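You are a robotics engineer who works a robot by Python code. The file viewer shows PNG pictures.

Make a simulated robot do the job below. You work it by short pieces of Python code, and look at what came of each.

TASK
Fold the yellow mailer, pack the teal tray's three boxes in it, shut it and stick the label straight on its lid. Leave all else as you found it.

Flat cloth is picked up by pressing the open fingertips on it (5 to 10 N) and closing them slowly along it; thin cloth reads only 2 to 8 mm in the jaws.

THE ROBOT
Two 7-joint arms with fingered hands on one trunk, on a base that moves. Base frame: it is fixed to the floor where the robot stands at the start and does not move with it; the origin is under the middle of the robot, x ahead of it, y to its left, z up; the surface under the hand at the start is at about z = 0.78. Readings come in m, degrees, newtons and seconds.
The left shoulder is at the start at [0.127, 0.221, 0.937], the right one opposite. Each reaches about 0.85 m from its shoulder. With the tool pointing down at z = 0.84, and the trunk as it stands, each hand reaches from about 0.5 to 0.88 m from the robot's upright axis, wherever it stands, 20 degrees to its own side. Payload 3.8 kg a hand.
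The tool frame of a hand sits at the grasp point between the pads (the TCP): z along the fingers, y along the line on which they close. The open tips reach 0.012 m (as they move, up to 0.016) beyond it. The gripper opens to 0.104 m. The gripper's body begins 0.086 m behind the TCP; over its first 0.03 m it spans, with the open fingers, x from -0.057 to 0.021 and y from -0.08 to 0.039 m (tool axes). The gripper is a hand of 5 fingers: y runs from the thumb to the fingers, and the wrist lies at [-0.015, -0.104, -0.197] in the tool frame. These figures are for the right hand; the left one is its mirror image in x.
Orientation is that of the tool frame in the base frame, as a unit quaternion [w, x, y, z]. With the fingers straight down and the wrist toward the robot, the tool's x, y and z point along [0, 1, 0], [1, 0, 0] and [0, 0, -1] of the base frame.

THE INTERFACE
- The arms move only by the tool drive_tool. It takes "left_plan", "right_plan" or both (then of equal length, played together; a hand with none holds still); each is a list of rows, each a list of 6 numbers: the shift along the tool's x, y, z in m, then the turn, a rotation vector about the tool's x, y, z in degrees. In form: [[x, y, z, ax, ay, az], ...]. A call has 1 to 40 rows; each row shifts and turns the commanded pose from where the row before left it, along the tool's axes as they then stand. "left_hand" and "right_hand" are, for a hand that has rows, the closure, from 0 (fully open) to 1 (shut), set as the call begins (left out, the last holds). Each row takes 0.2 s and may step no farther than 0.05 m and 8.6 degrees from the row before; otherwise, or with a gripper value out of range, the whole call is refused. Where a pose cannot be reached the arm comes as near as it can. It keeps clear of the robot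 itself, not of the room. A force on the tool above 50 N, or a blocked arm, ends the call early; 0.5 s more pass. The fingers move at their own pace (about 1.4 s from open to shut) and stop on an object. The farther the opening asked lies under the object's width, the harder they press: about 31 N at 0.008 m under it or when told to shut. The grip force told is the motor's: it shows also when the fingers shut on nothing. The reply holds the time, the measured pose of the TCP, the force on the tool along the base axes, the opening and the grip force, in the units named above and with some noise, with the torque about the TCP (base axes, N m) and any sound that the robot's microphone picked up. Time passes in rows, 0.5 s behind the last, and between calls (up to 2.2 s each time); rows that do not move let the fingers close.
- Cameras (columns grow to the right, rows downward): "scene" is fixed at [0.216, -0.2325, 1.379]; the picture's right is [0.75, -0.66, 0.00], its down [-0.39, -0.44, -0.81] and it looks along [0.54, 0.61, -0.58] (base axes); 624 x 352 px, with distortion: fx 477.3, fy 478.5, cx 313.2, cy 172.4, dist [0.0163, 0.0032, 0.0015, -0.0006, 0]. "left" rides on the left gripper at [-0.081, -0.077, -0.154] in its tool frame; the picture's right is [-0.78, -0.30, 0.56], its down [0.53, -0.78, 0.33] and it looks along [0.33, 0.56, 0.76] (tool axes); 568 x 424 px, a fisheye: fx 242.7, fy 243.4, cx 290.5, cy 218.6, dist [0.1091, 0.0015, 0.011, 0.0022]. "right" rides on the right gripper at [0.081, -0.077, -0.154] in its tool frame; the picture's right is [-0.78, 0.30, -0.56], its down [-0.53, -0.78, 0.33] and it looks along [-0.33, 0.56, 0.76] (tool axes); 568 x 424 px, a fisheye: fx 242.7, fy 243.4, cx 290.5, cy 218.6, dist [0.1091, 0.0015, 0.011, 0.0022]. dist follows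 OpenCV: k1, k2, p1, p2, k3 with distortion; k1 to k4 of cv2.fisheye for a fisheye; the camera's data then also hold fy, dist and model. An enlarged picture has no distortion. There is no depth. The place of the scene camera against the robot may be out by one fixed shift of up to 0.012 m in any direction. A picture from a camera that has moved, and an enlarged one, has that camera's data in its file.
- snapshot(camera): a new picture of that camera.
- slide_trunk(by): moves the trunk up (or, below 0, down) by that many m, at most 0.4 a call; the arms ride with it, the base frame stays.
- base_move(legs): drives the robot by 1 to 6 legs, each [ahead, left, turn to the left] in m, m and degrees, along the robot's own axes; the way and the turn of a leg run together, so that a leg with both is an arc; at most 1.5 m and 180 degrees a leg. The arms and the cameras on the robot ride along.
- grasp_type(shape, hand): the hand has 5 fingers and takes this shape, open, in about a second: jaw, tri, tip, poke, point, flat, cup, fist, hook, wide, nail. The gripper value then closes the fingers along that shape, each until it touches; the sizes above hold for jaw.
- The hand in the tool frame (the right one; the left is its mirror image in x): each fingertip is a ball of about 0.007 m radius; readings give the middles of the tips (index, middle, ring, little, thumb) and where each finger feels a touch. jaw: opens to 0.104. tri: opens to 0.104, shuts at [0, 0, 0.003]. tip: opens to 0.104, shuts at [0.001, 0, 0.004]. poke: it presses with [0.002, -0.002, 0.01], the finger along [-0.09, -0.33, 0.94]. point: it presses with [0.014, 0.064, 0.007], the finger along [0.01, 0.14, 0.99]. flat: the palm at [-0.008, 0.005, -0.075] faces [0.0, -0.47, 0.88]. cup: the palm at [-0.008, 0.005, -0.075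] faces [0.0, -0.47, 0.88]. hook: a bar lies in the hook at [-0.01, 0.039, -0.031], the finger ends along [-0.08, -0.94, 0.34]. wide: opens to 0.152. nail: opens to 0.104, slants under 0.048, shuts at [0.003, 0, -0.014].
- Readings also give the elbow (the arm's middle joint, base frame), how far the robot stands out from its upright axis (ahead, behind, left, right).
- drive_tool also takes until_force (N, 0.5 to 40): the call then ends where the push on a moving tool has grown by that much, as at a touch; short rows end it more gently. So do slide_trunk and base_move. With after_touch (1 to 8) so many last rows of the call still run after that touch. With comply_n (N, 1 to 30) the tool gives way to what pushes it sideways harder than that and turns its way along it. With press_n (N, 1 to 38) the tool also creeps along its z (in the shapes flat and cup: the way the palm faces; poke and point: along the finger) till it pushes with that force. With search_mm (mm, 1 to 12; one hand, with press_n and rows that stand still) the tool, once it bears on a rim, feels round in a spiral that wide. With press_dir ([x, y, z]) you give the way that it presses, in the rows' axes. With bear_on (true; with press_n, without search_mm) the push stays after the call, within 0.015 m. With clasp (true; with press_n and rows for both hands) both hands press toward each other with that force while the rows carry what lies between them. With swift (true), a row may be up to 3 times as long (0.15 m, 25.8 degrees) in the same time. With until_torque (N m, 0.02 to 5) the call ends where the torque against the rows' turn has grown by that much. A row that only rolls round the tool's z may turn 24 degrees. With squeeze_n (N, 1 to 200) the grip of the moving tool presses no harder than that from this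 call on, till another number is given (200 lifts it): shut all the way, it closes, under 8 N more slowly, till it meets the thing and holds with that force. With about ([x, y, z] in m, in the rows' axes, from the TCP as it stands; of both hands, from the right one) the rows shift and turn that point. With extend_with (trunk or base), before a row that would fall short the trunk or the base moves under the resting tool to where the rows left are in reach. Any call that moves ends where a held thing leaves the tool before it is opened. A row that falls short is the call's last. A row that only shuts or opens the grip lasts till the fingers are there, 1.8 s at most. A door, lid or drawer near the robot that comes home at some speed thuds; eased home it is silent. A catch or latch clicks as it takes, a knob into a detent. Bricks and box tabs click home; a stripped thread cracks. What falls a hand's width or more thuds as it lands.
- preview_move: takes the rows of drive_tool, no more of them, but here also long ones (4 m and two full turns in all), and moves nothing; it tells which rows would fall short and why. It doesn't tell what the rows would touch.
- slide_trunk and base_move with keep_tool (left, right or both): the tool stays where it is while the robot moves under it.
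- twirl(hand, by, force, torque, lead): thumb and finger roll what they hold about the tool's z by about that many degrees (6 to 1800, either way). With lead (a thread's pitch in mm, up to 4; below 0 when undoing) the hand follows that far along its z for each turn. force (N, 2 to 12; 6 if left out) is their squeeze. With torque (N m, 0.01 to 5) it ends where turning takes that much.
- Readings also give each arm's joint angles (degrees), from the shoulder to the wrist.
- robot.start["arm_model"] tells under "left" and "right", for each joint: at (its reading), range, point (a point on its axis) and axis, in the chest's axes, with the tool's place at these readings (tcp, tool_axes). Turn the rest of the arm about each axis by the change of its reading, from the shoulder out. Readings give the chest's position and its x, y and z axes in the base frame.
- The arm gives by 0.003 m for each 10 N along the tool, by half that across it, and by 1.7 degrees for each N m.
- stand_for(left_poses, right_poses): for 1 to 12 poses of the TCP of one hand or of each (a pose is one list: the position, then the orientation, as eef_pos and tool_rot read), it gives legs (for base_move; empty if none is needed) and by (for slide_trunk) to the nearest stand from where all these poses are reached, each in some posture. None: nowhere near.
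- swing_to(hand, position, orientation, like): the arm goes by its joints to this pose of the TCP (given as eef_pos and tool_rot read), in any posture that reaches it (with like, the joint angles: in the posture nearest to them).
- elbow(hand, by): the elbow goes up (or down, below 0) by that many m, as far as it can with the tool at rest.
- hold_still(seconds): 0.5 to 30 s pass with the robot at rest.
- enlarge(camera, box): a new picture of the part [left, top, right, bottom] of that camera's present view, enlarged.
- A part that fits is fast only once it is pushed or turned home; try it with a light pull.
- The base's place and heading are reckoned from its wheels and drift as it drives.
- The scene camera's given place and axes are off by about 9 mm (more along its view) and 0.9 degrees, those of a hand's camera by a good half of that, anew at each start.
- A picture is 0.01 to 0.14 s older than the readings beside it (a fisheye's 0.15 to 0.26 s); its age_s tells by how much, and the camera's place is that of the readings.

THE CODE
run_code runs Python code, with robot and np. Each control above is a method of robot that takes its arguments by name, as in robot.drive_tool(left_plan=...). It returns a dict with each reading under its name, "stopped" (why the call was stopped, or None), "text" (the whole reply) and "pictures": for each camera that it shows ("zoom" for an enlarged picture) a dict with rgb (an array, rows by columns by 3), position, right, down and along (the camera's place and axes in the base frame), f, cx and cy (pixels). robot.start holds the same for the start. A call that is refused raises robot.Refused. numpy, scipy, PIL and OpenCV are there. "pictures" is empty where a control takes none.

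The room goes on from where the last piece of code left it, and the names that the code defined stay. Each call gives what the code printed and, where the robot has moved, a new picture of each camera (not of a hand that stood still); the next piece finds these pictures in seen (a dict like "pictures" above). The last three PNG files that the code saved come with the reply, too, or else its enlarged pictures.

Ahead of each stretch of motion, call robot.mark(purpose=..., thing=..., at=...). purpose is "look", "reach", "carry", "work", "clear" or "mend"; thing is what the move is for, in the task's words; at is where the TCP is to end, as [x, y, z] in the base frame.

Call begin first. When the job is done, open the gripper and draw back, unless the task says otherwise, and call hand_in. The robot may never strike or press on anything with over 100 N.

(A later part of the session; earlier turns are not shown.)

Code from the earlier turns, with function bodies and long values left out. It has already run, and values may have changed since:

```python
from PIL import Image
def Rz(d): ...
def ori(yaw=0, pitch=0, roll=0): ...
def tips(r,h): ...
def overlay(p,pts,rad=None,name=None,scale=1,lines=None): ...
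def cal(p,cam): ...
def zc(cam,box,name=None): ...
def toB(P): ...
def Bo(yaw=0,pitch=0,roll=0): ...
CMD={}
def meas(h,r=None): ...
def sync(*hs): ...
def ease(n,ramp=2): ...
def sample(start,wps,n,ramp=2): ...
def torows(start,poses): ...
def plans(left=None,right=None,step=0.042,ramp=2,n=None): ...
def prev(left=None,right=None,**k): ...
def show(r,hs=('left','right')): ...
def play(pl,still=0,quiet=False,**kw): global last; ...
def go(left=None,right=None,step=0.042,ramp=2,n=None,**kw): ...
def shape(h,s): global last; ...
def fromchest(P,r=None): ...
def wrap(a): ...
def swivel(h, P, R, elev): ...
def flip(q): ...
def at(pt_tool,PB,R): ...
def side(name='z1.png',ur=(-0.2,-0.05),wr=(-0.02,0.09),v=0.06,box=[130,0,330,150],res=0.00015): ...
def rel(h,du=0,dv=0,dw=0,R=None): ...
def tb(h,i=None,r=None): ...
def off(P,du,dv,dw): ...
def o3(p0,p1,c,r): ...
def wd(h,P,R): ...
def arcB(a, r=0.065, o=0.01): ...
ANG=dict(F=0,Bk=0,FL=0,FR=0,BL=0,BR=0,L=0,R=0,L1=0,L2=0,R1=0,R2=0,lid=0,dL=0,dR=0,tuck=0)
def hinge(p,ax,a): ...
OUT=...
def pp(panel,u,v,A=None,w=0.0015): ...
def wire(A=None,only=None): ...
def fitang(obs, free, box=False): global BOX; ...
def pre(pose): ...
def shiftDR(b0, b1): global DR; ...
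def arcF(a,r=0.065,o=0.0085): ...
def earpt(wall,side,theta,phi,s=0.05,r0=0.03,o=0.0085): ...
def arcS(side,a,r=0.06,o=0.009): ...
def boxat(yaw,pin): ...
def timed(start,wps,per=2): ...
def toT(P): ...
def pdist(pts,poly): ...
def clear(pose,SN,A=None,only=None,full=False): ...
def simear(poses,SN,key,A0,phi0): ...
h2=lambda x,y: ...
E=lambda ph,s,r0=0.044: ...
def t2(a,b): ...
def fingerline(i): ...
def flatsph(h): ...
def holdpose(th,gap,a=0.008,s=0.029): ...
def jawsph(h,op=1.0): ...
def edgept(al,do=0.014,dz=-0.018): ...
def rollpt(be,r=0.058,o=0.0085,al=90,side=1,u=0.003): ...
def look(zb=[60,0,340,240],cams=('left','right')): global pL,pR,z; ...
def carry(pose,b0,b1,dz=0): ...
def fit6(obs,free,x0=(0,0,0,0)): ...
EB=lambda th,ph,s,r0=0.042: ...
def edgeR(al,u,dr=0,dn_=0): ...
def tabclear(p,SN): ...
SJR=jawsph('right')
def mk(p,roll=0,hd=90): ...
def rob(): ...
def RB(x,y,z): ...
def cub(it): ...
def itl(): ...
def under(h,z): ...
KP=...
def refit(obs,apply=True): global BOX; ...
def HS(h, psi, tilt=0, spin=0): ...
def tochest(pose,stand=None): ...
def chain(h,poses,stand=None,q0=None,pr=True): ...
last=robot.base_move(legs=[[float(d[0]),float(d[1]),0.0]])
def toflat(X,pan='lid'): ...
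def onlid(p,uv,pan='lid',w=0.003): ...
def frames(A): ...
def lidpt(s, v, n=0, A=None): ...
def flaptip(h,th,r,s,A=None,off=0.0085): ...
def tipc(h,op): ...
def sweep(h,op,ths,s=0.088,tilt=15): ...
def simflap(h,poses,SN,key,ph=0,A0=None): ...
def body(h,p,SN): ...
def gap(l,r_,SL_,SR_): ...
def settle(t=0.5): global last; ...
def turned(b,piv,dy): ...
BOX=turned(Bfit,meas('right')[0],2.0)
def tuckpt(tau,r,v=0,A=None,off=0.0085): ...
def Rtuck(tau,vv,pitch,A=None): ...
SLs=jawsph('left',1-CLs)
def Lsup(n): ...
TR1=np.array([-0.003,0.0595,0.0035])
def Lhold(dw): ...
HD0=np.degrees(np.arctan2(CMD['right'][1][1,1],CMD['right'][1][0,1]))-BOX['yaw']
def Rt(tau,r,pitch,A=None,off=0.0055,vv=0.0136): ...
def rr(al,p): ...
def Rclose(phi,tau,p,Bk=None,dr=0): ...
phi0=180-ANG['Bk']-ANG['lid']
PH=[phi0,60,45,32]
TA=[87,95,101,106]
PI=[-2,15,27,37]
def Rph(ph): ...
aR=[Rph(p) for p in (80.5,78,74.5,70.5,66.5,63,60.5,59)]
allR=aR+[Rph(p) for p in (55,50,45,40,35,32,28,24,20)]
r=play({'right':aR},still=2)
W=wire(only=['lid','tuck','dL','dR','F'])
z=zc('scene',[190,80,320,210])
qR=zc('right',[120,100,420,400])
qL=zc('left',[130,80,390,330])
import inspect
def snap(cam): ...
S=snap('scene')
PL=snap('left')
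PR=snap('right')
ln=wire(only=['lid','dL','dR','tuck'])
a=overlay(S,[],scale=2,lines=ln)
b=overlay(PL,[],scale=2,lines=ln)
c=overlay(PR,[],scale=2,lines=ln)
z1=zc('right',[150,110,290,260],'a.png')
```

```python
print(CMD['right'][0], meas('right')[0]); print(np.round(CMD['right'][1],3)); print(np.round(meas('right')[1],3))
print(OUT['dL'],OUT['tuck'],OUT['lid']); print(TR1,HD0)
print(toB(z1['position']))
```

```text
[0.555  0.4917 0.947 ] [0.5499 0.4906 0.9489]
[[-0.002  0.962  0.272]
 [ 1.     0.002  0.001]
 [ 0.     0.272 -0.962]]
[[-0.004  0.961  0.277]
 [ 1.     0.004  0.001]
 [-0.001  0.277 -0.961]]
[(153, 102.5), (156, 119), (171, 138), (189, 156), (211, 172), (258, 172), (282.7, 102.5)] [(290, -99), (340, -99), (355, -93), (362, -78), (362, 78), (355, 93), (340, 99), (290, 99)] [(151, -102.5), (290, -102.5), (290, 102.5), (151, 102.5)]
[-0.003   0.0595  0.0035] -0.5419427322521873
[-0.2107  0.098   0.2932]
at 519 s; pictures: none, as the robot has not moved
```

```python
wps=[Rph(p) for p in (56,53,50,47,44)]
r=prev(right=wps,step=0.01)
print([ (j['at'],j['range']) for j in robot.start['arm_model']['right']['joints']] if 'joints' in robot.start['arm_model']['right'] else robot.start['arm_model']['right'].keys())
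```

```text
9 rows: every row is in reach
right fingertips at the last pose, as now bent (base frame): [[0.592, 0.497, 0.926], [0.593, 0.48, 0.925], [0.592, 0.464, 0.929], [0.581, 0.448, 0.944], [0.488, 0.49, 0.873]]
dict_keys(['at', 'range', 'point', 'axis', 'slides', 'tcp', 'tool_axes'])
at 519 s; pictures: scene
```

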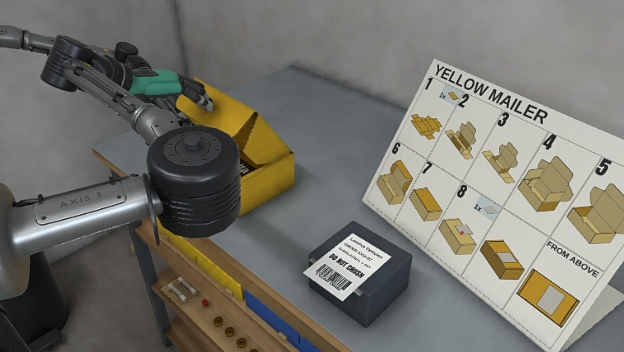

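```python
print(robot.start['arm_model']['right']['range'])
robot.mark(purpose='work',thing='lid of the yellow mailer',at=[float(v) for v in wps[-1][0]])
r=go(right=wps,step=0.007,until_force=6,still=2)
print(toB(tips(r,'right')[1]), toB(tips(r,'right')[0]))
```

```text
[[-66.0, 170.0], [-23.0, 147.0], [-147.0, 147.0], [2.0, 144.0], [-164.0, 164.0], [-115.0, 115.0], [-172.0, 172.0]]
t 522.8 stopped: None
  > left_mean force: [-0.22, -0.6, 14.68]
  > left_touch: [[-0.0059, 0.0323, 0.0095], [0.0091, 0.0344, 0.0124], -, -, -]
  > right_mean force: [-2.43, 0.79, 2.86]
  > right_touch: [-, [-0.0078, 0.0617, 0.0126], -, -, -]
  > right joints allow a turn about the tool's z of: [70.0, -260.0]
  right B [-0.1088  0.0154  0.1233] F(B) [-1.3  2.7  2.6] w 0.104 g 0.1 q [96.6, 25.4, -94.7, 123.9, 17.8, -100.6, 98.2] err [-5.4 -1.7  1.5] 0.4
[-0.0549  0.0042  0.1472] [-0.0561  0.0214  0.1474]
at 523 s; pictures: scene, right
```

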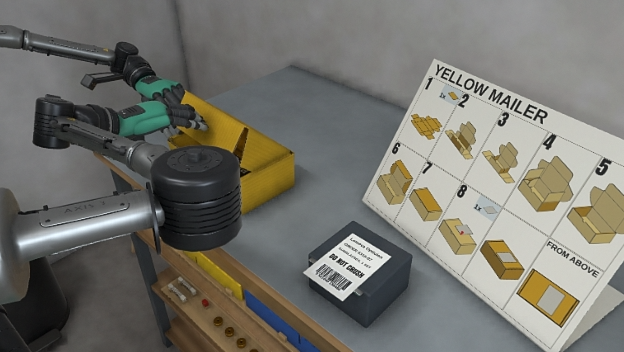

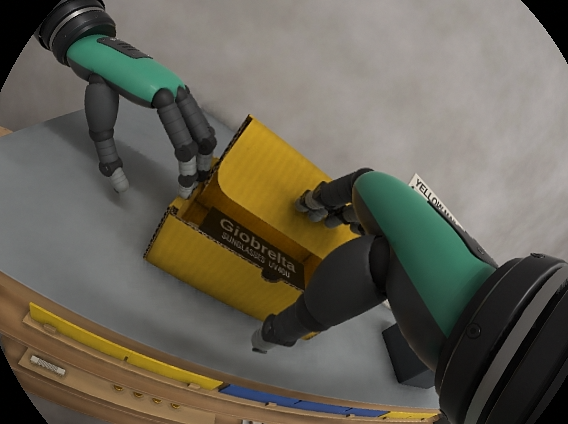

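```python
ANG['lid']=180-44-ANG['Bk']; ANG['tuck']=97
z1=zc('right',[130,95,330,295]); z2=zc('scene',[165,80,310,210]); z3=zc('left',[150,110,370,300])
ln=wire(only=['lid','dL','dR','tuck','F'])
overlay(z1,[],scale=2,lines=ln,name='a.png'); overlay(z2,[],scale=2,lines=ln,name='b.png'); overlay(z3,[],scale=2,lines=ln,name='c.png');
```

```text
at 523 s; pictures: a.png, b.png, c.png
```

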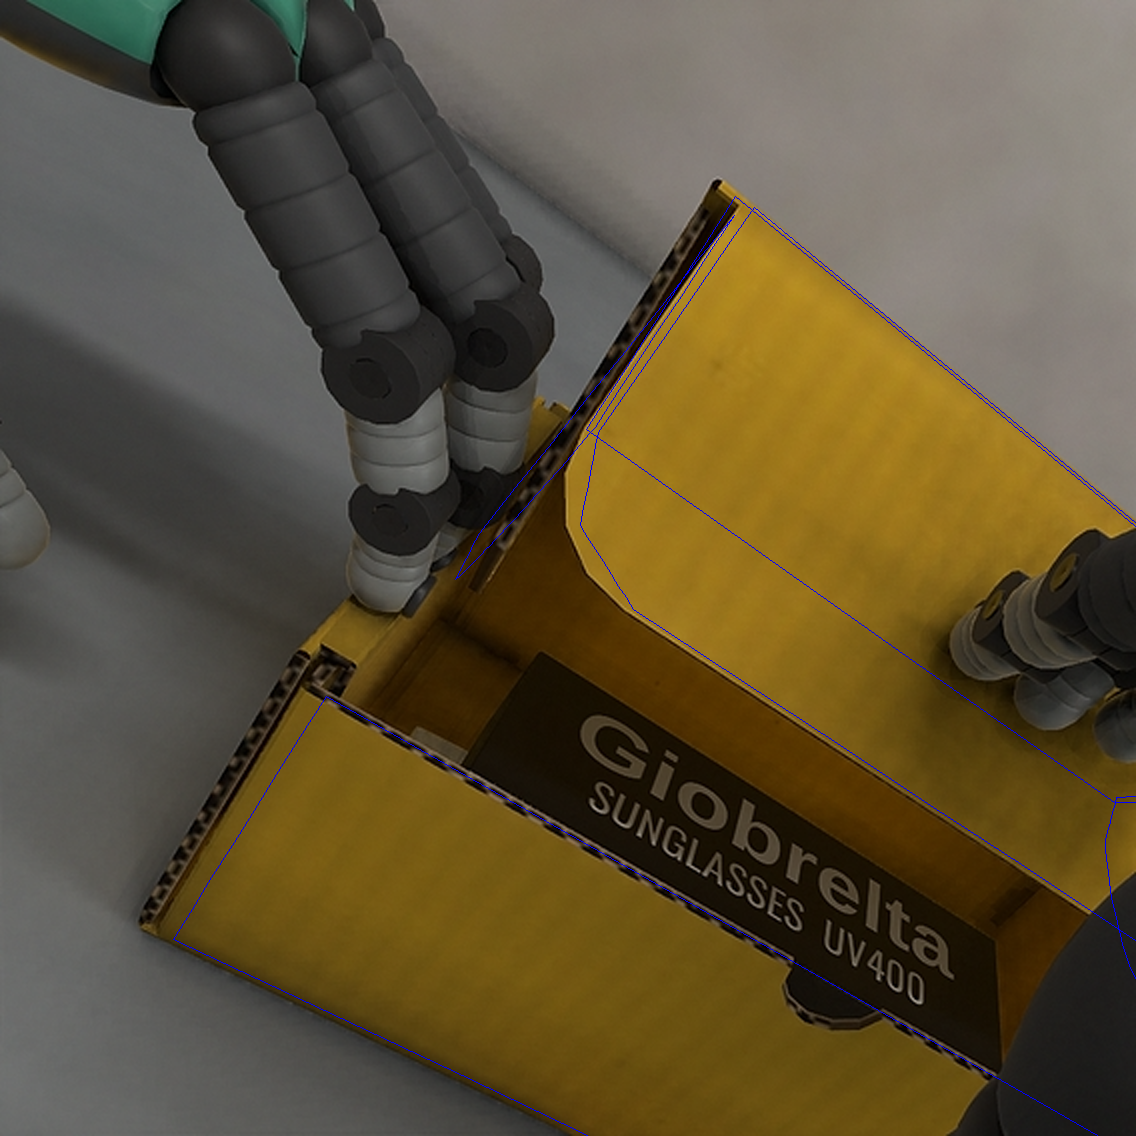

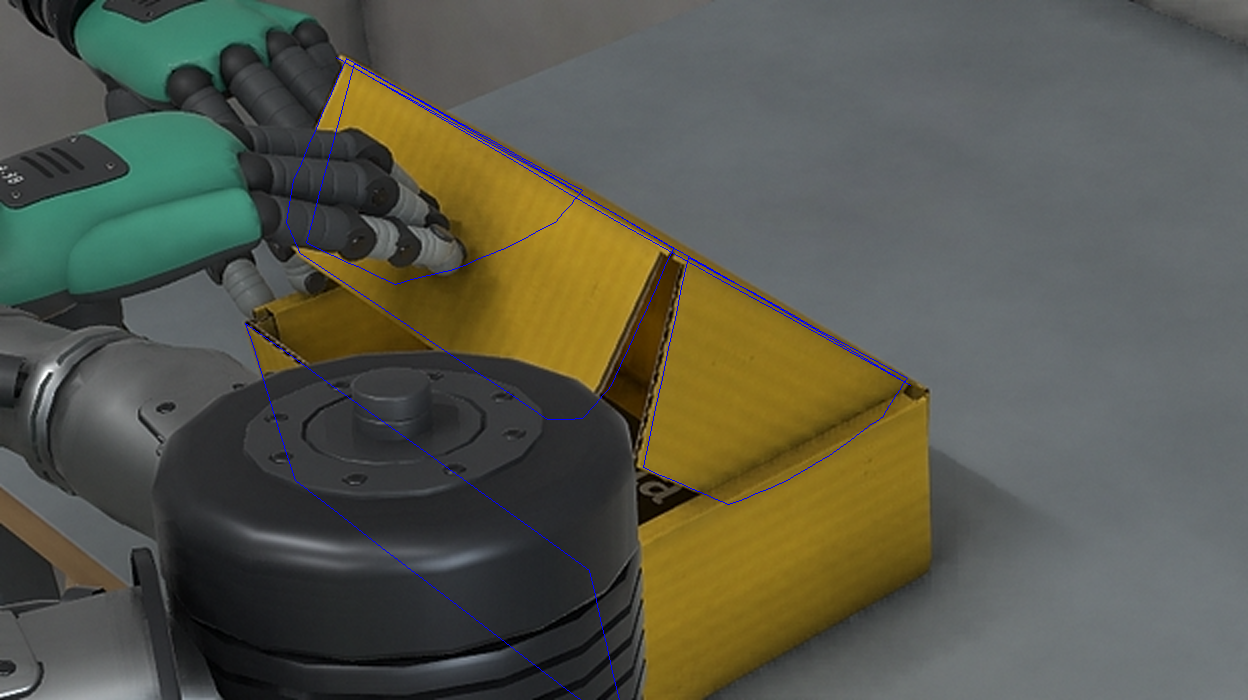

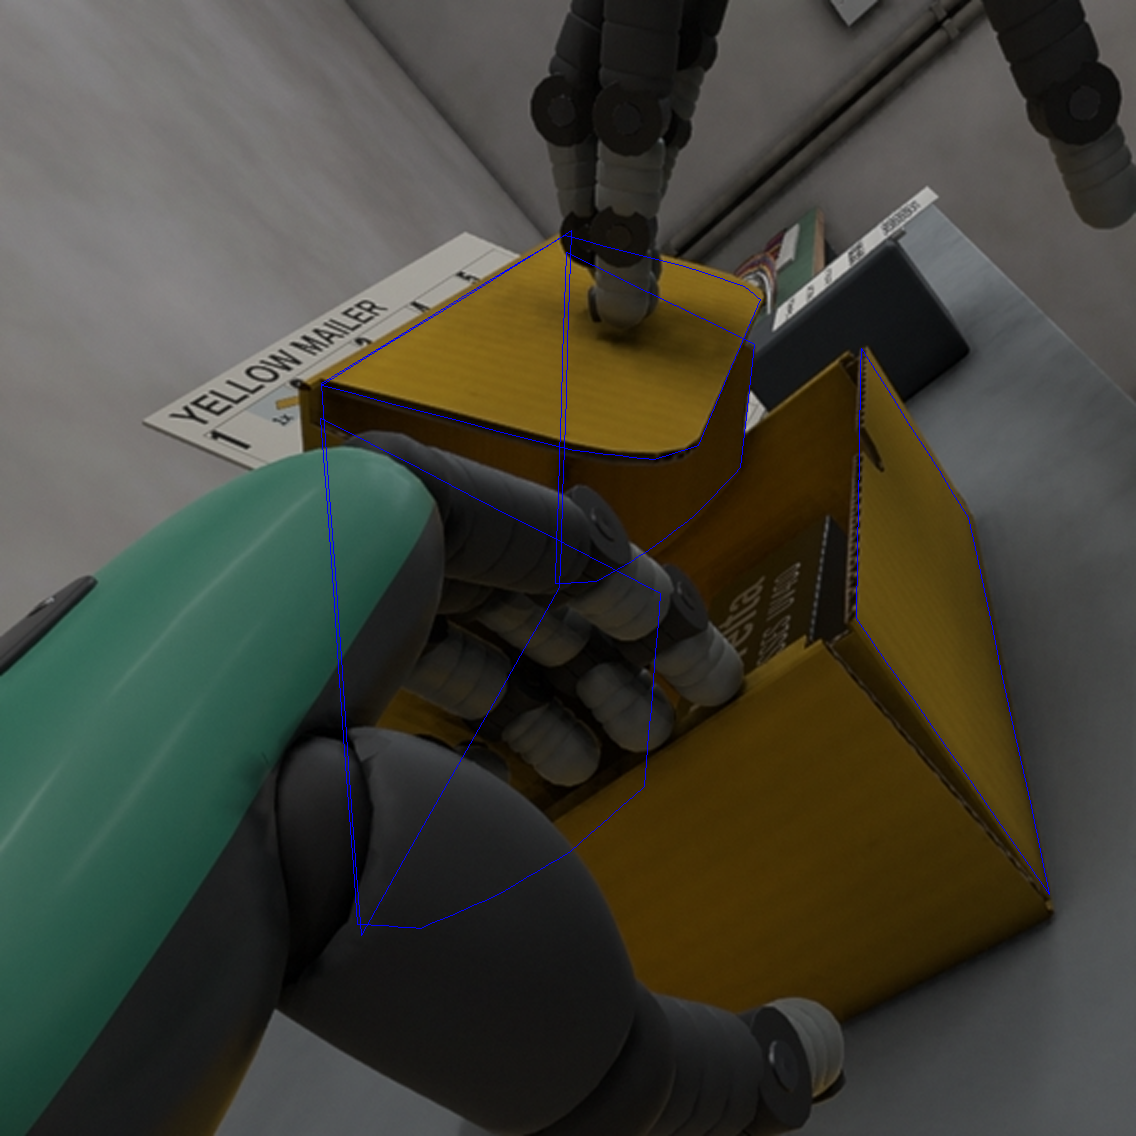

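```python
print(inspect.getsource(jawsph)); 
SLnow=jawsph('left',0.0578); SRnow=jawsph('right',0.104)
PH2=[44,32,26,21]; TA2=[97,103,102,99]; PI2=[27.8,35,37,38]
def Rph2(ph): return Rclose(ph,np.interp(ph,PH2[::-1],TA2[::-1]),np.interp(ph,PH2[::-1],PI2[::-1]))
print(toB(Rph2(44)[0]),toB(meas('right')[0]))
for ph in (44,40,36,32,29,26,23,21,18):
    A=dict(ANG); A['lid']=180-ph-A['Bk']; A['tuck']=np.interp(ph,PH2[::-1],TA2[::-1])
    p=Rph2(ph)
    print(ph,'tip',np.round(tuckpt(A['tuck'],0.072,0,A,0.0015)*1000),'L',clear(meas('left'),SLnow,A,only=['lid','dL','tuck']),'R',clear(p,SRnow,A,only=['F']),clear(p,SRnow,A,only=['tuck']),'low',round(((p[0]+SRnow[0][:,:3]@p[1].T)[:,2]-SRnow[0][:,3]).min(),3), round(wd('right',p),3) if True else '')
```

```text
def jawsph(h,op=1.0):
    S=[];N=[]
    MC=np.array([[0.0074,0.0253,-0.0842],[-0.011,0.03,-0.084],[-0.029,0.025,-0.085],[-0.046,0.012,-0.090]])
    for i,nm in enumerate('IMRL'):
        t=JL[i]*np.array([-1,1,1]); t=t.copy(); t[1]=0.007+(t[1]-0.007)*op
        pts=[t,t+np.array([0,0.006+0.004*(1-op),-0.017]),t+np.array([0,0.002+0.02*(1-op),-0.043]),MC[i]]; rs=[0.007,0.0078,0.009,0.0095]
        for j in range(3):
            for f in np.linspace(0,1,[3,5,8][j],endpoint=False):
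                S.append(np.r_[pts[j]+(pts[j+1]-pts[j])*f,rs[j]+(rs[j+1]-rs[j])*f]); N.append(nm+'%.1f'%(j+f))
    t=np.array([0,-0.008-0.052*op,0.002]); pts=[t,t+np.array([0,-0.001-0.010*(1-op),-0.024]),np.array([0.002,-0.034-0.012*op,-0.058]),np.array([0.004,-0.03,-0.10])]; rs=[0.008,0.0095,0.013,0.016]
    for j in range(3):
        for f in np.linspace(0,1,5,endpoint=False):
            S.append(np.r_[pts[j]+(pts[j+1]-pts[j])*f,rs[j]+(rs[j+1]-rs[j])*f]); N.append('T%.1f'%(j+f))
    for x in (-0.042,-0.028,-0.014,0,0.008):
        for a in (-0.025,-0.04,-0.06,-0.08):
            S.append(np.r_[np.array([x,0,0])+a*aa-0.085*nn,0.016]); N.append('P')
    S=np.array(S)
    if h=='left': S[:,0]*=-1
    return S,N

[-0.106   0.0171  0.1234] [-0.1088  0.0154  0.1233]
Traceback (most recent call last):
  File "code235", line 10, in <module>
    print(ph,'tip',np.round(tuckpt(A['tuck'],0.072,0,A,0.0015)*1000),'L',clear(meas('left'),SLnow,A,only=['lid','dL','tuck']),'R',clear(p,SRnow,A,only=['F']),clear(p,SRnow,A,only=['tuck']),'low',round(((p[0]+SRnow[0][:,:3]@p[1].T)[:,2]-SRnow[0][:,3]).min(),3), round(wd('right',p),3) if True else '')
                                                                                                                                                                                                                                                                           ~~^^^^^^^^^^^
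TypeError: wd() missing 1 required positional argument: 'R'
at 523 s; pictures: none, as the robot has not moved
```

```python
SLnow=jawsph('left',0.55); SRnow=jawsph('right',1.0)
for ph in (44,40,36,32,29,26,23,21,18):
    A=dict(ANG); A['lid']=180-ph-A['Bk']; A['tuck']=np.interp(ph,PH2[::-1],TA2[::-1])
    p=Rph2(ph)
    print(ph,'tip',np.round(tuckpt(A['tuck'],0.072,0,A,0.0015)*1000),'L',clear(meas('left'),SLnow,A,only=['lid','dL','tuck']),'R',clear(p,SRnow,A,only=['F']),clear(p,SRnow,A,only=['tuck']),'low',round(((p[0]+SRnow[0][:,:3]@p[1].T)[:,2]-SRnow[0][:,3]).min(),3))
```

```text
44 tip [-67.   0. 121.] L ('dL', -1.7, 'M0.0', [234, 173, -5]) R ('F', 65.4, 'M0.0', [-215, 6, 34]) ('tuck', -3.2, 'M0.0', [331, 6, -4]) low 0.866
40 tip [-68.   0. 109.] L ('dL', -1.3, 'M0.0', [238, 167, -6]) R ('F', 55.3, 'M0.0', [-206, 6, 30]) ('tuck', -3.1, 'M0.0', [331, 6, -4]) low 0.852
36 tip [-67.   0.  98.] L ('dL', -1.6, 'I0.0', [257, 170, -5]) R ('F', 45.4, 'M0.0', [-196, 6, 27]) ('tuck', -3.1, 'M0.0', [331, 6, -4]) low 0.838
32 tip [-66.   0.  87.] L ('dL', -1.0, 'I0.0', [261, 163, -6]) R ('F', 35.8, 'M0.0', [-187, 6, 24]) ('tuck', -3.0, 'M0.0', [330, 6, -4]) low 0.824
29 tip [-66.   0.  80.] L ('dL', -0.6, 'I0.0', [264, 157, -6]) R ('F', 28.7, 'M0.0', [-180, 6, 22]) ('tuck', -3.0, 'M0.0', [330, 6, -4]) low 0.815
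26 tip [-67.   0.  72.] L ('dL', -0.1, 'I0.0', [267, 151, -7]) R ('F', 21.8, 'M0.0', [-173, 6, 19]) ('tuck', -3.0, 'M0.0', [330, 6, -4]) low 0.806
23 tip [-68.   0.  65.] L ('dL', 0.4, 'I0.0', [269, 145, -7]) R ('F', 14.8, 'M0.0', [-167, 6, 16]) ('tuck', -3.0, 'M0.0', [330, 6, -4]) low 0.799
21 tip [-69.   0.  60.] L ('dL', 0.7, 'I0.0', [270, 141, -8]) R ('F', 10.2, 'M0.0', [-162, 6, 15]) ('tuck', -3.0, 'M0.0', [330, 6, -4]) low 0.793
18 tip [-68.   0.  53.] L ('dL', 1.1, 'I0.0', [272, 135, -8]) R ('F', 5.0, 'M0.0', [-155, 6, 14]) ('tuck', -2.9, 'M0.0', [329, 6, -4]) low 0.786
at 523 s; pictures: none, as the robot has not moved
```

```python
sync('right')
def dv(p,d): return (p[0]+Rz(BOX['yaw'])@np.array(d),p[1])
wps=[dv(Rph2(p),(-0.001,-0.0017,0)) for p in (40,36,32,29,26,24,22.5)]
robot.mark(purpose='work',thing='tuck flap of the yellow mailer',at=[float(v) for v in wps[-1][0]])
r=go(right=wps,step=0.007,until_force=5,still=2)
print(toB(tips(r,'right')[1]), toB(tips(r,'right')[4]))
ANG['lid']=180-22.5-ANG['Bk']; ANG['tuck']=99; ANG['dL']=ANG['dR']=88
z1=zc('right',[130,95,350,315]); z2=zc('scene',[165,80,310,210]); z3=zc('left',[150,110,370,300])
ln=wire(only=['lid','tuck','F'])
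overlay(z1,[],scale=2,lines=ln,name='a.png'); overlay(z2,[],scale=2,lines=ln,name='b.png'); overlay(z3,[],scale=2,lines=ln,name='c.png');
```

```text
t 526.0 stopped: None
  > left_mean force: [-0.57, -0.28, 15.27]
  > left_touch: [-, [0.0091, 0.0348, 0.0119], -, -, -]
  > right_mean force: [-1.43, -0.15, 1.28]
  > right_touch: [-, [-0.0067, 0.0618, 0.0113], -, -, -]
  > right joints allow a turn about the tool's z of: [20.0, -110.0]
  right B [-0.1141  0.017   0.0623] F(B) [-1.5 -1.4  1.8] w 0.104 g 0.1 q [90.4, 22.2, -107.3, 120.8, -1.8, -102.8, 107.1] err [ 1.2  1.6 -1.2] 0.3
[-0.0651  0.0052  0.0948] [-0.1597  0.0175  0.0255]
at 526 s; pictures: scene, right, a.png, b.png, c.png
```

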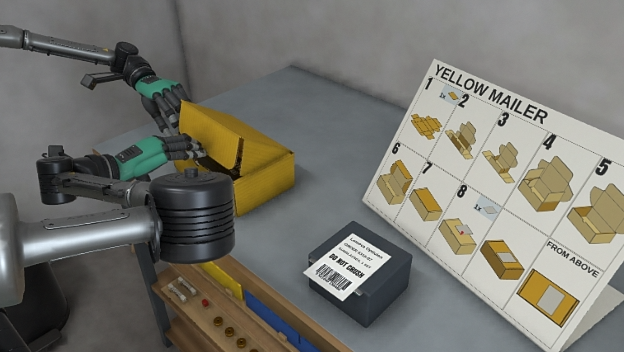

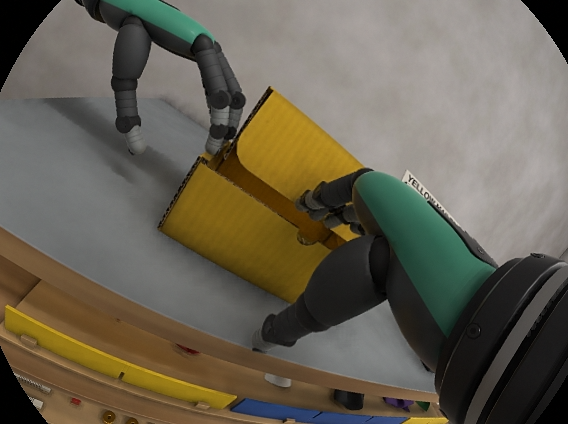

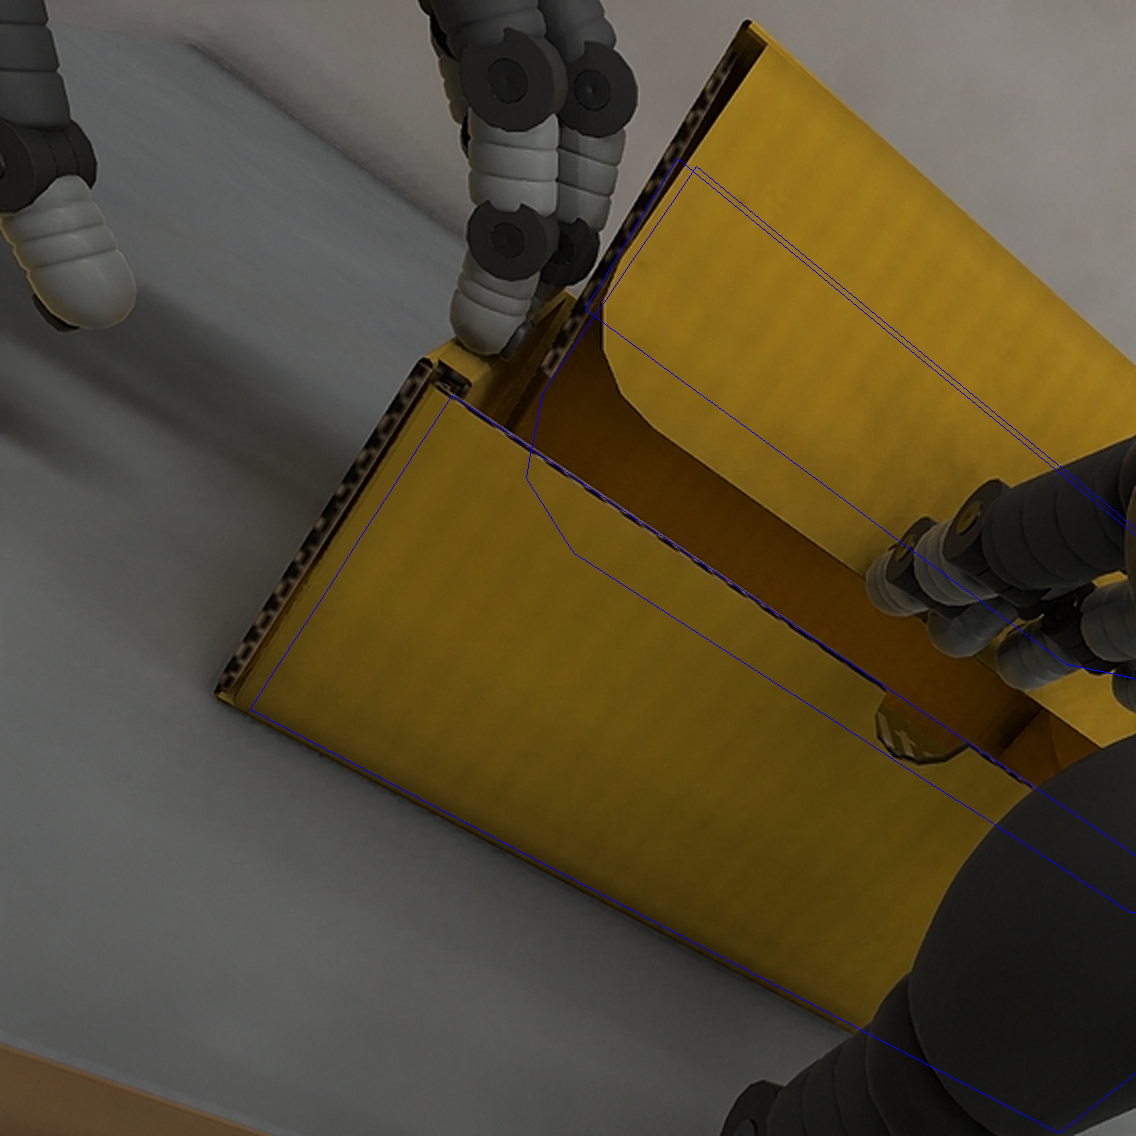

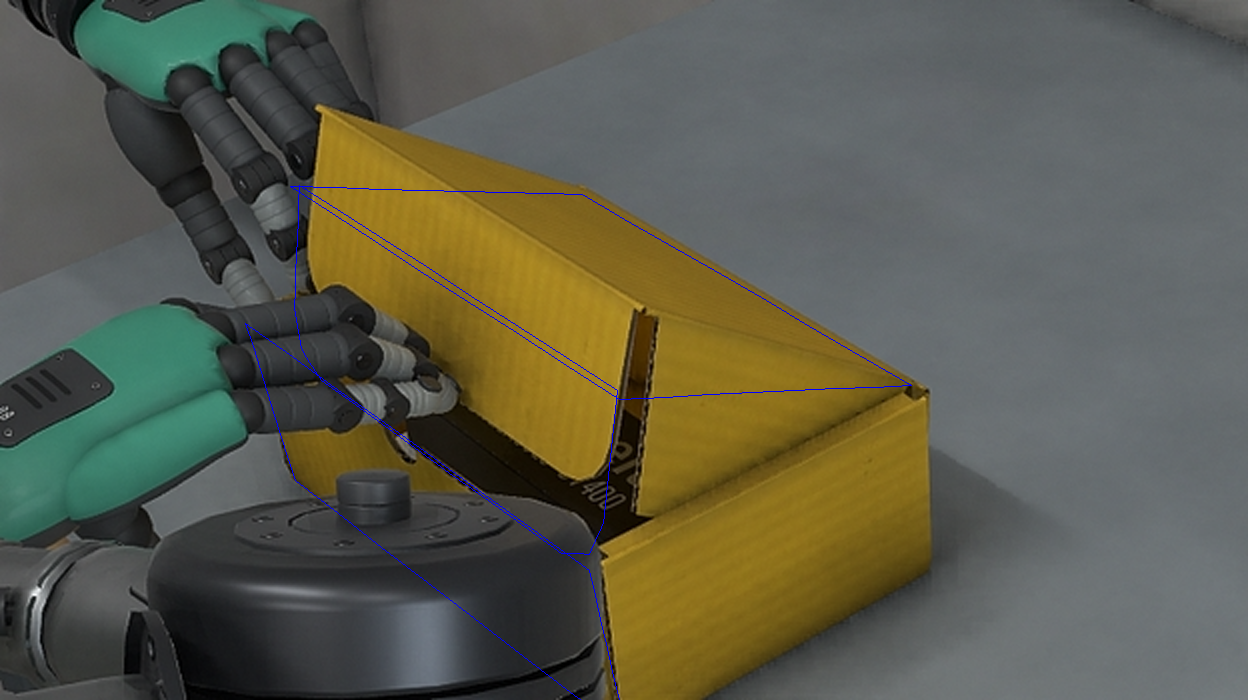

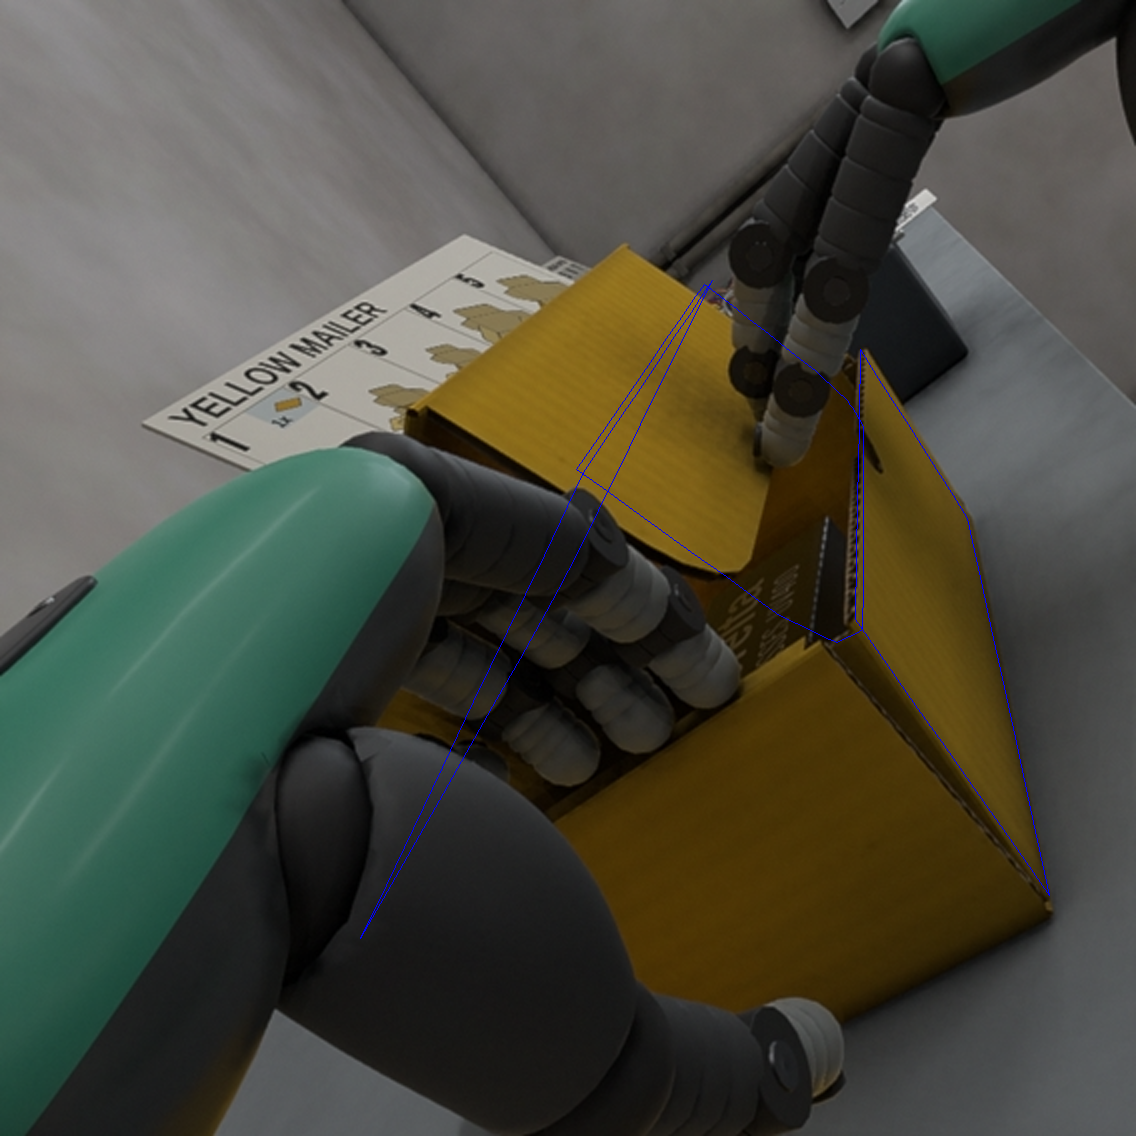

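```python
obs=[(z2,h2((319,106)),'lid',290,102.5),(z2,h2((645,309)),'lid',290,-102.5),(z2,h2((570,477)),'tuck',362,-78),
     (z3,h2((408,411)),'lid',290,102.5),(z3,h2((626,245)),'lid',290,-102.5),(z3,h2((748,568)),'tuck',362,78),
     (z1,h2((749,20)),'lid',290,102.5),(z1,h2((655,428)),'tuck',362,78)] if 'uv' in inspect.signature(h2).parameters or len(inspect.signature(h2).parameters)==1 else None
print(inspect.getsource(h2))
if obs is None:
    obs=[(z2,h2(319,106),'lid',290,102.5),(z2,h2(645,309),'lid',290,-102.5),(z2,h2(570,477),'tuck',362,-78),
     (z3,h2(408,411),'lid',290,102.5),(z3,h2(626,245),'lid',290,-102.5),(z3,h2(748,568),'tuck',362,78),
     (z1,h2(749,20),'lid',290,102.5),(z1,h2(655,428),'tuck',362,78)]
fitang(obs,['lid','tuck'])
print('phi',180-ANG['lid']-ANG['Bk'], tuckpt(ANG['tuck'],0.072,0,None,0.0015))
print(clear(meas('right'),SRnow,None,only=['tuck']))
print(np.round([toB(t) for t in tips(last,'left')],4))
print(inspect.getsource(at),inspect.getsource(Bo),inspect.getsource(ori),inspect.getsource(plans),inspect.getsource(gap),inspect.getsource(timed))
```

```text
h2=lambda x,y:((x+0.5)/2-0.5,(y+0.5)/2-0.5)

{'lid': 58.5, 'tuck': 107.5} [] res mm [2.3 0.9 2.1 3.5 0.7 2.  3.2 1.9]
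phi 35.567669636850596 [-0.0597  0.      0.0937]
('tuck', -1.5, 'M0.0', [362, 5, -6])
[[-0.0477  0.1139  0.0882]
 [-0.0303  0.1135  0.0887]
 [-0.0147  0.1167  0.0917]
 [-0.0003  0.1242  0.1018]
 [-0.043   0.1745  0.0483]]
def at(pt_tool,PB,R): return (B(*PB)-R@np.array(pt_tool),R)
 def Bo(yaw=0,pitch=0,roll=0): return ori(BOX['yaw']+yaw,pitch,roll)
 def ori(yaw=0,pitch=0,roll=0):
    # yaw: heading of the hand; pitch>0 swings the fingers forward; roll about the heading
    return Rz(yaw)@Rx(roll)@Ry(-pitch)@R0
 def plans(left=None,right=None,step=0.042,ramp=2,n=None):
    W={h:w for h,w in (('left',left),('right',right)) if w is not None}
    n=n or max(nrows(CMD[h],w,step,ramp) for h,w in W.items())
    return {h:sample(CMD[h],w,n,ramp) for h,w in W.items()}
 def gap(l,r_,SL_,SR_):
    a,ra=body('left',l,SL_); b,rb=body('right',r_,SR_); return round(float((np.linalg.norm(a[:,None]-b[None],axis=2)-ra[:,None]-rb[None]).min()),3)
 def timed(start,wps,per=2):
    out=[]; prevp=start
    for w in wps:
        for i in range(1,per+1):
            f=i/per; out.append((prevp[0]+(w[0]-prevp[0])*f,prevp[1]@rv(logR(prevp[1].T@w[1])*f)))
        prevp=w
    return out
at 526 s; pictures: none, as the robot has not moved
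```

```python
TLi=np.array([-0.0059,0.0358,0.0037])
RL=meas('left')[1]
def Alid(ph,tau=None):
    A=dict(ANG); A['lid']=180-ph-A['Bk']
    if tau: A['tuck']=tau
    return A
def Llid(ph,s=0.118,v=0.072,n=0.008,R=None): return at(TLi,lidpt(s,v,n,Alid(ph)),RL if R is None else R)
ph0=35.6
print(lidpt(0.118,0.072,0.008,Alid(ph0)))
w1=[at(TLi,p,RL) for p in [(-0.047,0.119,0.098),(-0.040,0.124,0.125),(-0.026,0.124,0.165),(-0.016,0.108,0.182),(-0.010,0.082,0.178)]]+[Llid(ph0,n=0.018)]
for p in sample(meas('left'),w1,14): print(np.round(toB(p[0]+p[1]@TLi),3),clear(p,SLnow,None,only=['lid','dL','tuck','L','L1']),gap(p,meas('right'),SLnow[0],SRnow[0]) if False else '')
for ph in (30,20,10,0):
    p=Llid(ph); print(ph,np.round(toB(p[0]+p[1]@TLi),3),clear(p,SLnow,Alid(ph),only=['lid','dL','tuck']),clear(p,SLnow,Alid(ph),only=['L','L1']))
print(CMD['left'][0],meas('left')[0])
sync('left')
r=prev(left=w1+[Llid(p) for p in (35,25,15,5,0)],step=0.02)
```

```text
[-0.0141  0.072   0.156 ]
[-0.048  0.116  0.092] ('L1', 2.3, 'M0.0', [-31, 192, -9]) 
[-0.047  0.119  0.1  ] ('dL', 7.1, 'I0.0', [263, 160, -14]) 
[-0.044  0.123  0.112] ('dL', 10.6, 'I0.0', [268, 148, -18]) 
[-0.04   0.124  0.124] ('dL', 12.4, 'I0.0', [272, 136, -19]) 
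[-0.037  0.124  0.136] ('dL', 12.9, 'I0.0', [276, 124, -20]) 
[-0.033  0.124  0.148] ('dL', 13.3, 'I0.0', [280, 112, -20]) 
[-0.028  0.124  0.16 ] ('dL', 13.9, 'I0.0', [283, 100, -21]) 
[-0.023  0.122  0.171] ('dL', 17.4, 'I0.0', [286, 87, -19]) 
[-0.018  0.114  0.18 ] ('lid', 19.6, 'I0.0', [287, 114, -24]) 
[-0.014  0.102  0.182] ('lid', 20.8, 'I0.0', [284, 103, -28]) 
[-0.011  0.09   0.18 ] ('lid', 21.0, 'I0.0', [281, 90, -28]) 
[-0.009  0.078  0.175] ('lid', 18.3, 'I0.0', [277, 79, -25]) 
[-0.009  0.074  0.168] ('lid', 12.9, 'I0.0', [272, 74, -20]) 
[-0.008  0.072  0.164] ('lid', 9.9, 'I0.0', [269, 73, -17]) 
30 [-0.021  0.072  0.147] ('lid', -0.2, 'I0.0', [269, 73, -7]) ('L1', 22.2, 'T0.0', [-16, 176, -25])
20 [-0.031  0.072  0.129] ('lid', -0.1, 'I0.0', [269, 73, -7]) ('L1', 10.6, 'T0.0', [-26, 176, -7])
10 [-0.038  0.072  0.109] ('lid', -0.1, 'I0.0', [269, 73, -7]) ('L', 8.8, 'T0.0', [-33, 183, -17])
0 [-0.041  0.072  0.089] ('lid', -0.7, 'M0.0', [252, 73, -6]) ('L', 8.8, 'T0.0', [-36, 162, -17])
[0.6002 0.6211 0.8501] [0.6001 0.6207 0.8511]
14 rows: every row is in reach
left fingertips at the last pose, as now bent (base frame): [[0.603, 0.547, 0.857], [0.62, 0.547, 0.857], [0.636, 0.55, 0.86], [0.65, 0.557, 0.87], [0.606, 0.609, 0.818]]
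at 526 s; pictures: scene
```

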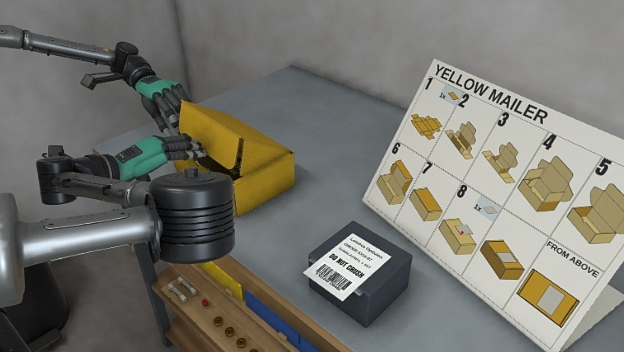

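```python
w1=[at(TLi,p,RL) for p in [(-0.0477,0.115,0.097),(-0.045,0.121,0.112),(-0.038,0.124,0.135),(-0.026,0.124,0.168),(-0.016,0.108,0.186),(-0.010,0.084,0.182)]]+[Llid(ph0,n=0.022)]
robot.mark(purpose='reach',thing='lid of the yellow mailer',at=[float(v) for v in w1[-1][0]])
r=go(left=w1,step=0.018,still=2)
show(r,('right',)); print(np.round([toB(t) for t in tips(last,'left')],4))
z1=zc('right',[130,60,350,280]); z2=zc('scene',[165,70,310,200])
ln=wire(only=['lid','tuck','F'])
overlay(z1,[],scale=2,lines=ln,name='a.png'); overlay(z2,[],scale=2,lines=ln,name='b.png');
```

```text
t 528.7 stopped: None
  > left_mean force: [-0.16, 1.49, 0.29]
  > left_touch: [-, [0.0133, 0.0544, -0.0041], -, -, -]
  > right_mean force: [0.07, -0.35, -0.16]
  > left joints allow a turn about the tool's z of: [20.0, -70.0]
  left B [0.0006 0.1023 0.1381] F(B) [ 0.2  1.1 -0.4] w 0.0576 g 0.1 q [111.0, 31.6, -120.2, 54.2, 5.7, 70.5, 79.4] err [  1.4  -1.5 -12.1] 1.5
t 528.7 stopped: None
  > left_mean force: [-0.16, 1.49, 0.29]
  > left_touch: [-, [0.0133, 0.0544, -0.0041], -, -, -]
  > right_mean force: [0.07, -0.35, -0.16]
  > left joints allow a turn about the tool's z of: [20.0, -70.0]
  right B [-0.1116  0.0166  0.0612] F(B) [-0.8 -0.7  0.5] w 0.1039 g 0.1 q [90.6, 22.3, -107.0, 121.1, -1.4, -102.8, 106.9] err [ 3.7  1.2 -2.3] 0.6
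[[-0.0044  0.0701  0.1546]
 [ 0.013   0.0697  0.1548]
 [ 0.0286  0.0728  0.1577]
 [ 0.0431  0.0801  0.1678]
 [-0.0001  0.1316  0.1159]]
at 529 s; pictures: scene, left, a.png, b.png
```

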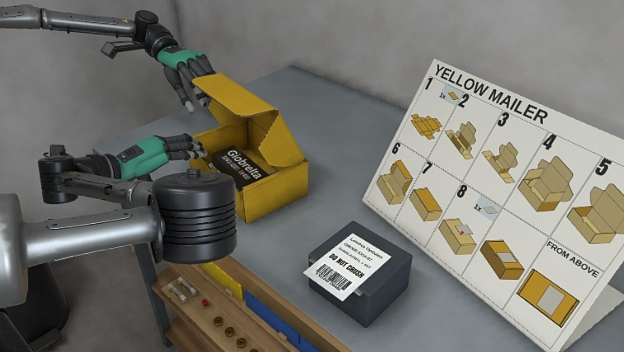

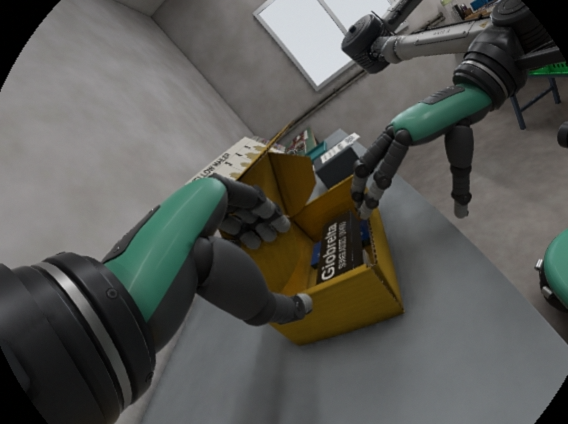

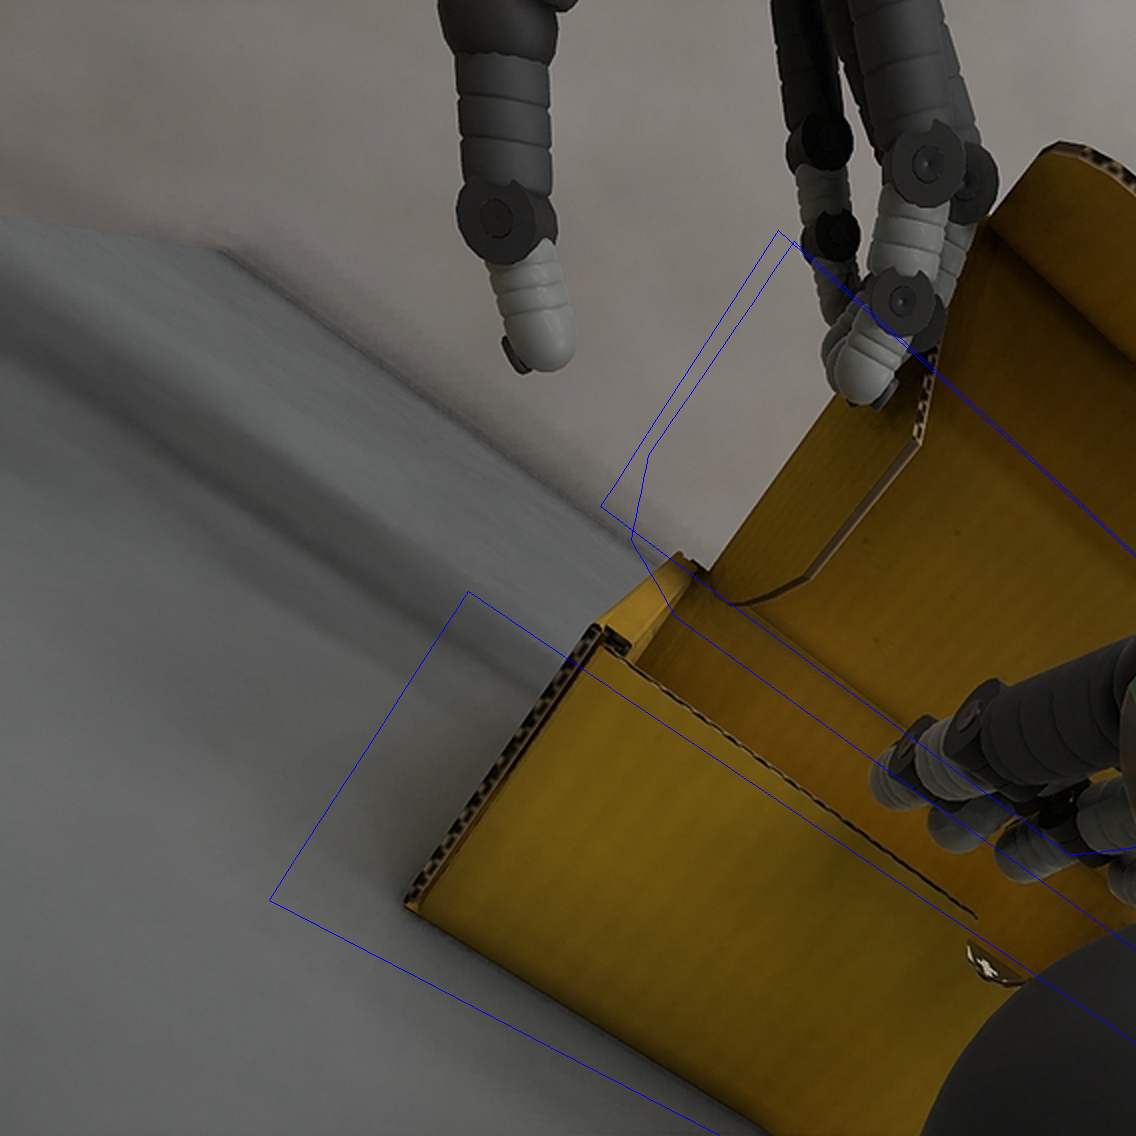

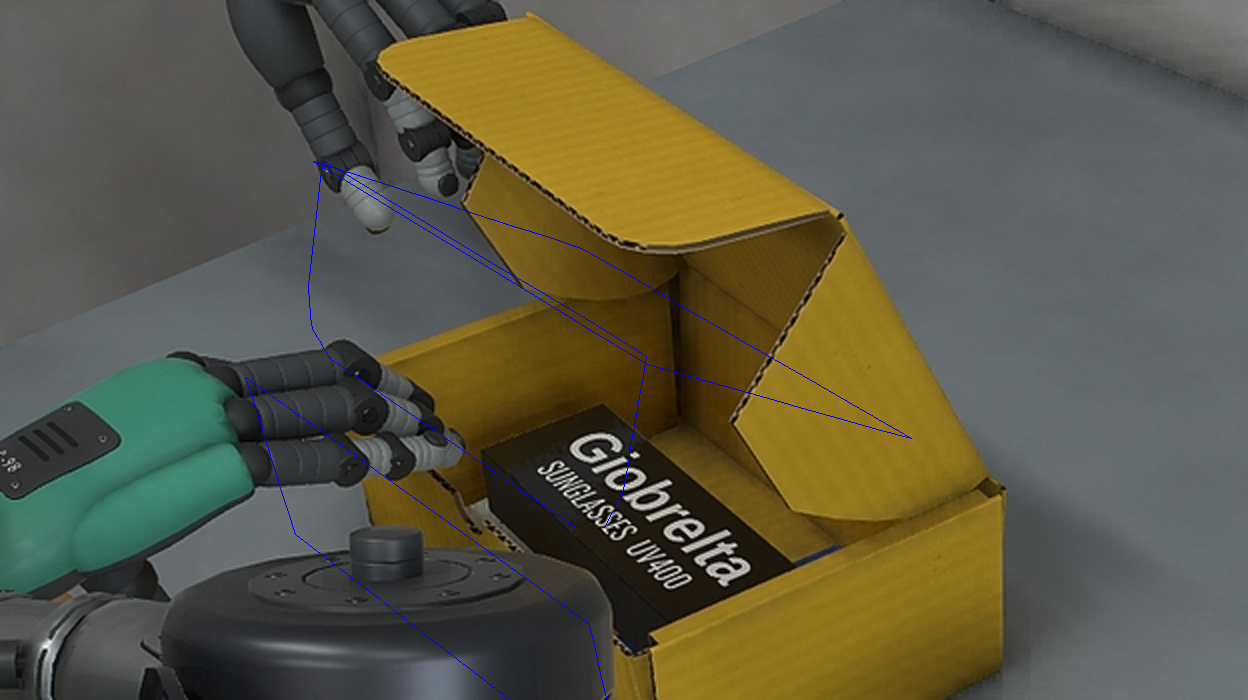

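```python
print(KP)
z1=zc('right',[150,60,390,330]); z2=zc('scene',[175,60,315,225]); z3=zc('left',[200,120,430,360])
overlay(z1,[],scale=2,name='a.png'); overlay(z2,[],scale=2,name='b.png'); overlay(z3,[],scale=2,name='c.png');
```

```text
{'FtL': (-78.5, 110.7, 79), 'FtR': (-78.5, -110.7, 79), 'rollL': (-69.3, 108, 82), 'rollR': (-69.3, -108, 82), 'botFR': (-72.5, -115, 2), 'botFL': (-72.5, 115, 2), 'floorBL': (69.5, 107, 3), 'floorBR': (69.5, -107, 3), 'floorFL': (-65, 107, 3), 'nL': (-78.5, 11.5, 79), 'nR': (-78.5, -11.5, 79), 'botBR': (72.5, -115, 2), 'botBL': (72.5, 115, 2)}
at 529 s; pictures: a.png, b.png, c.png
```

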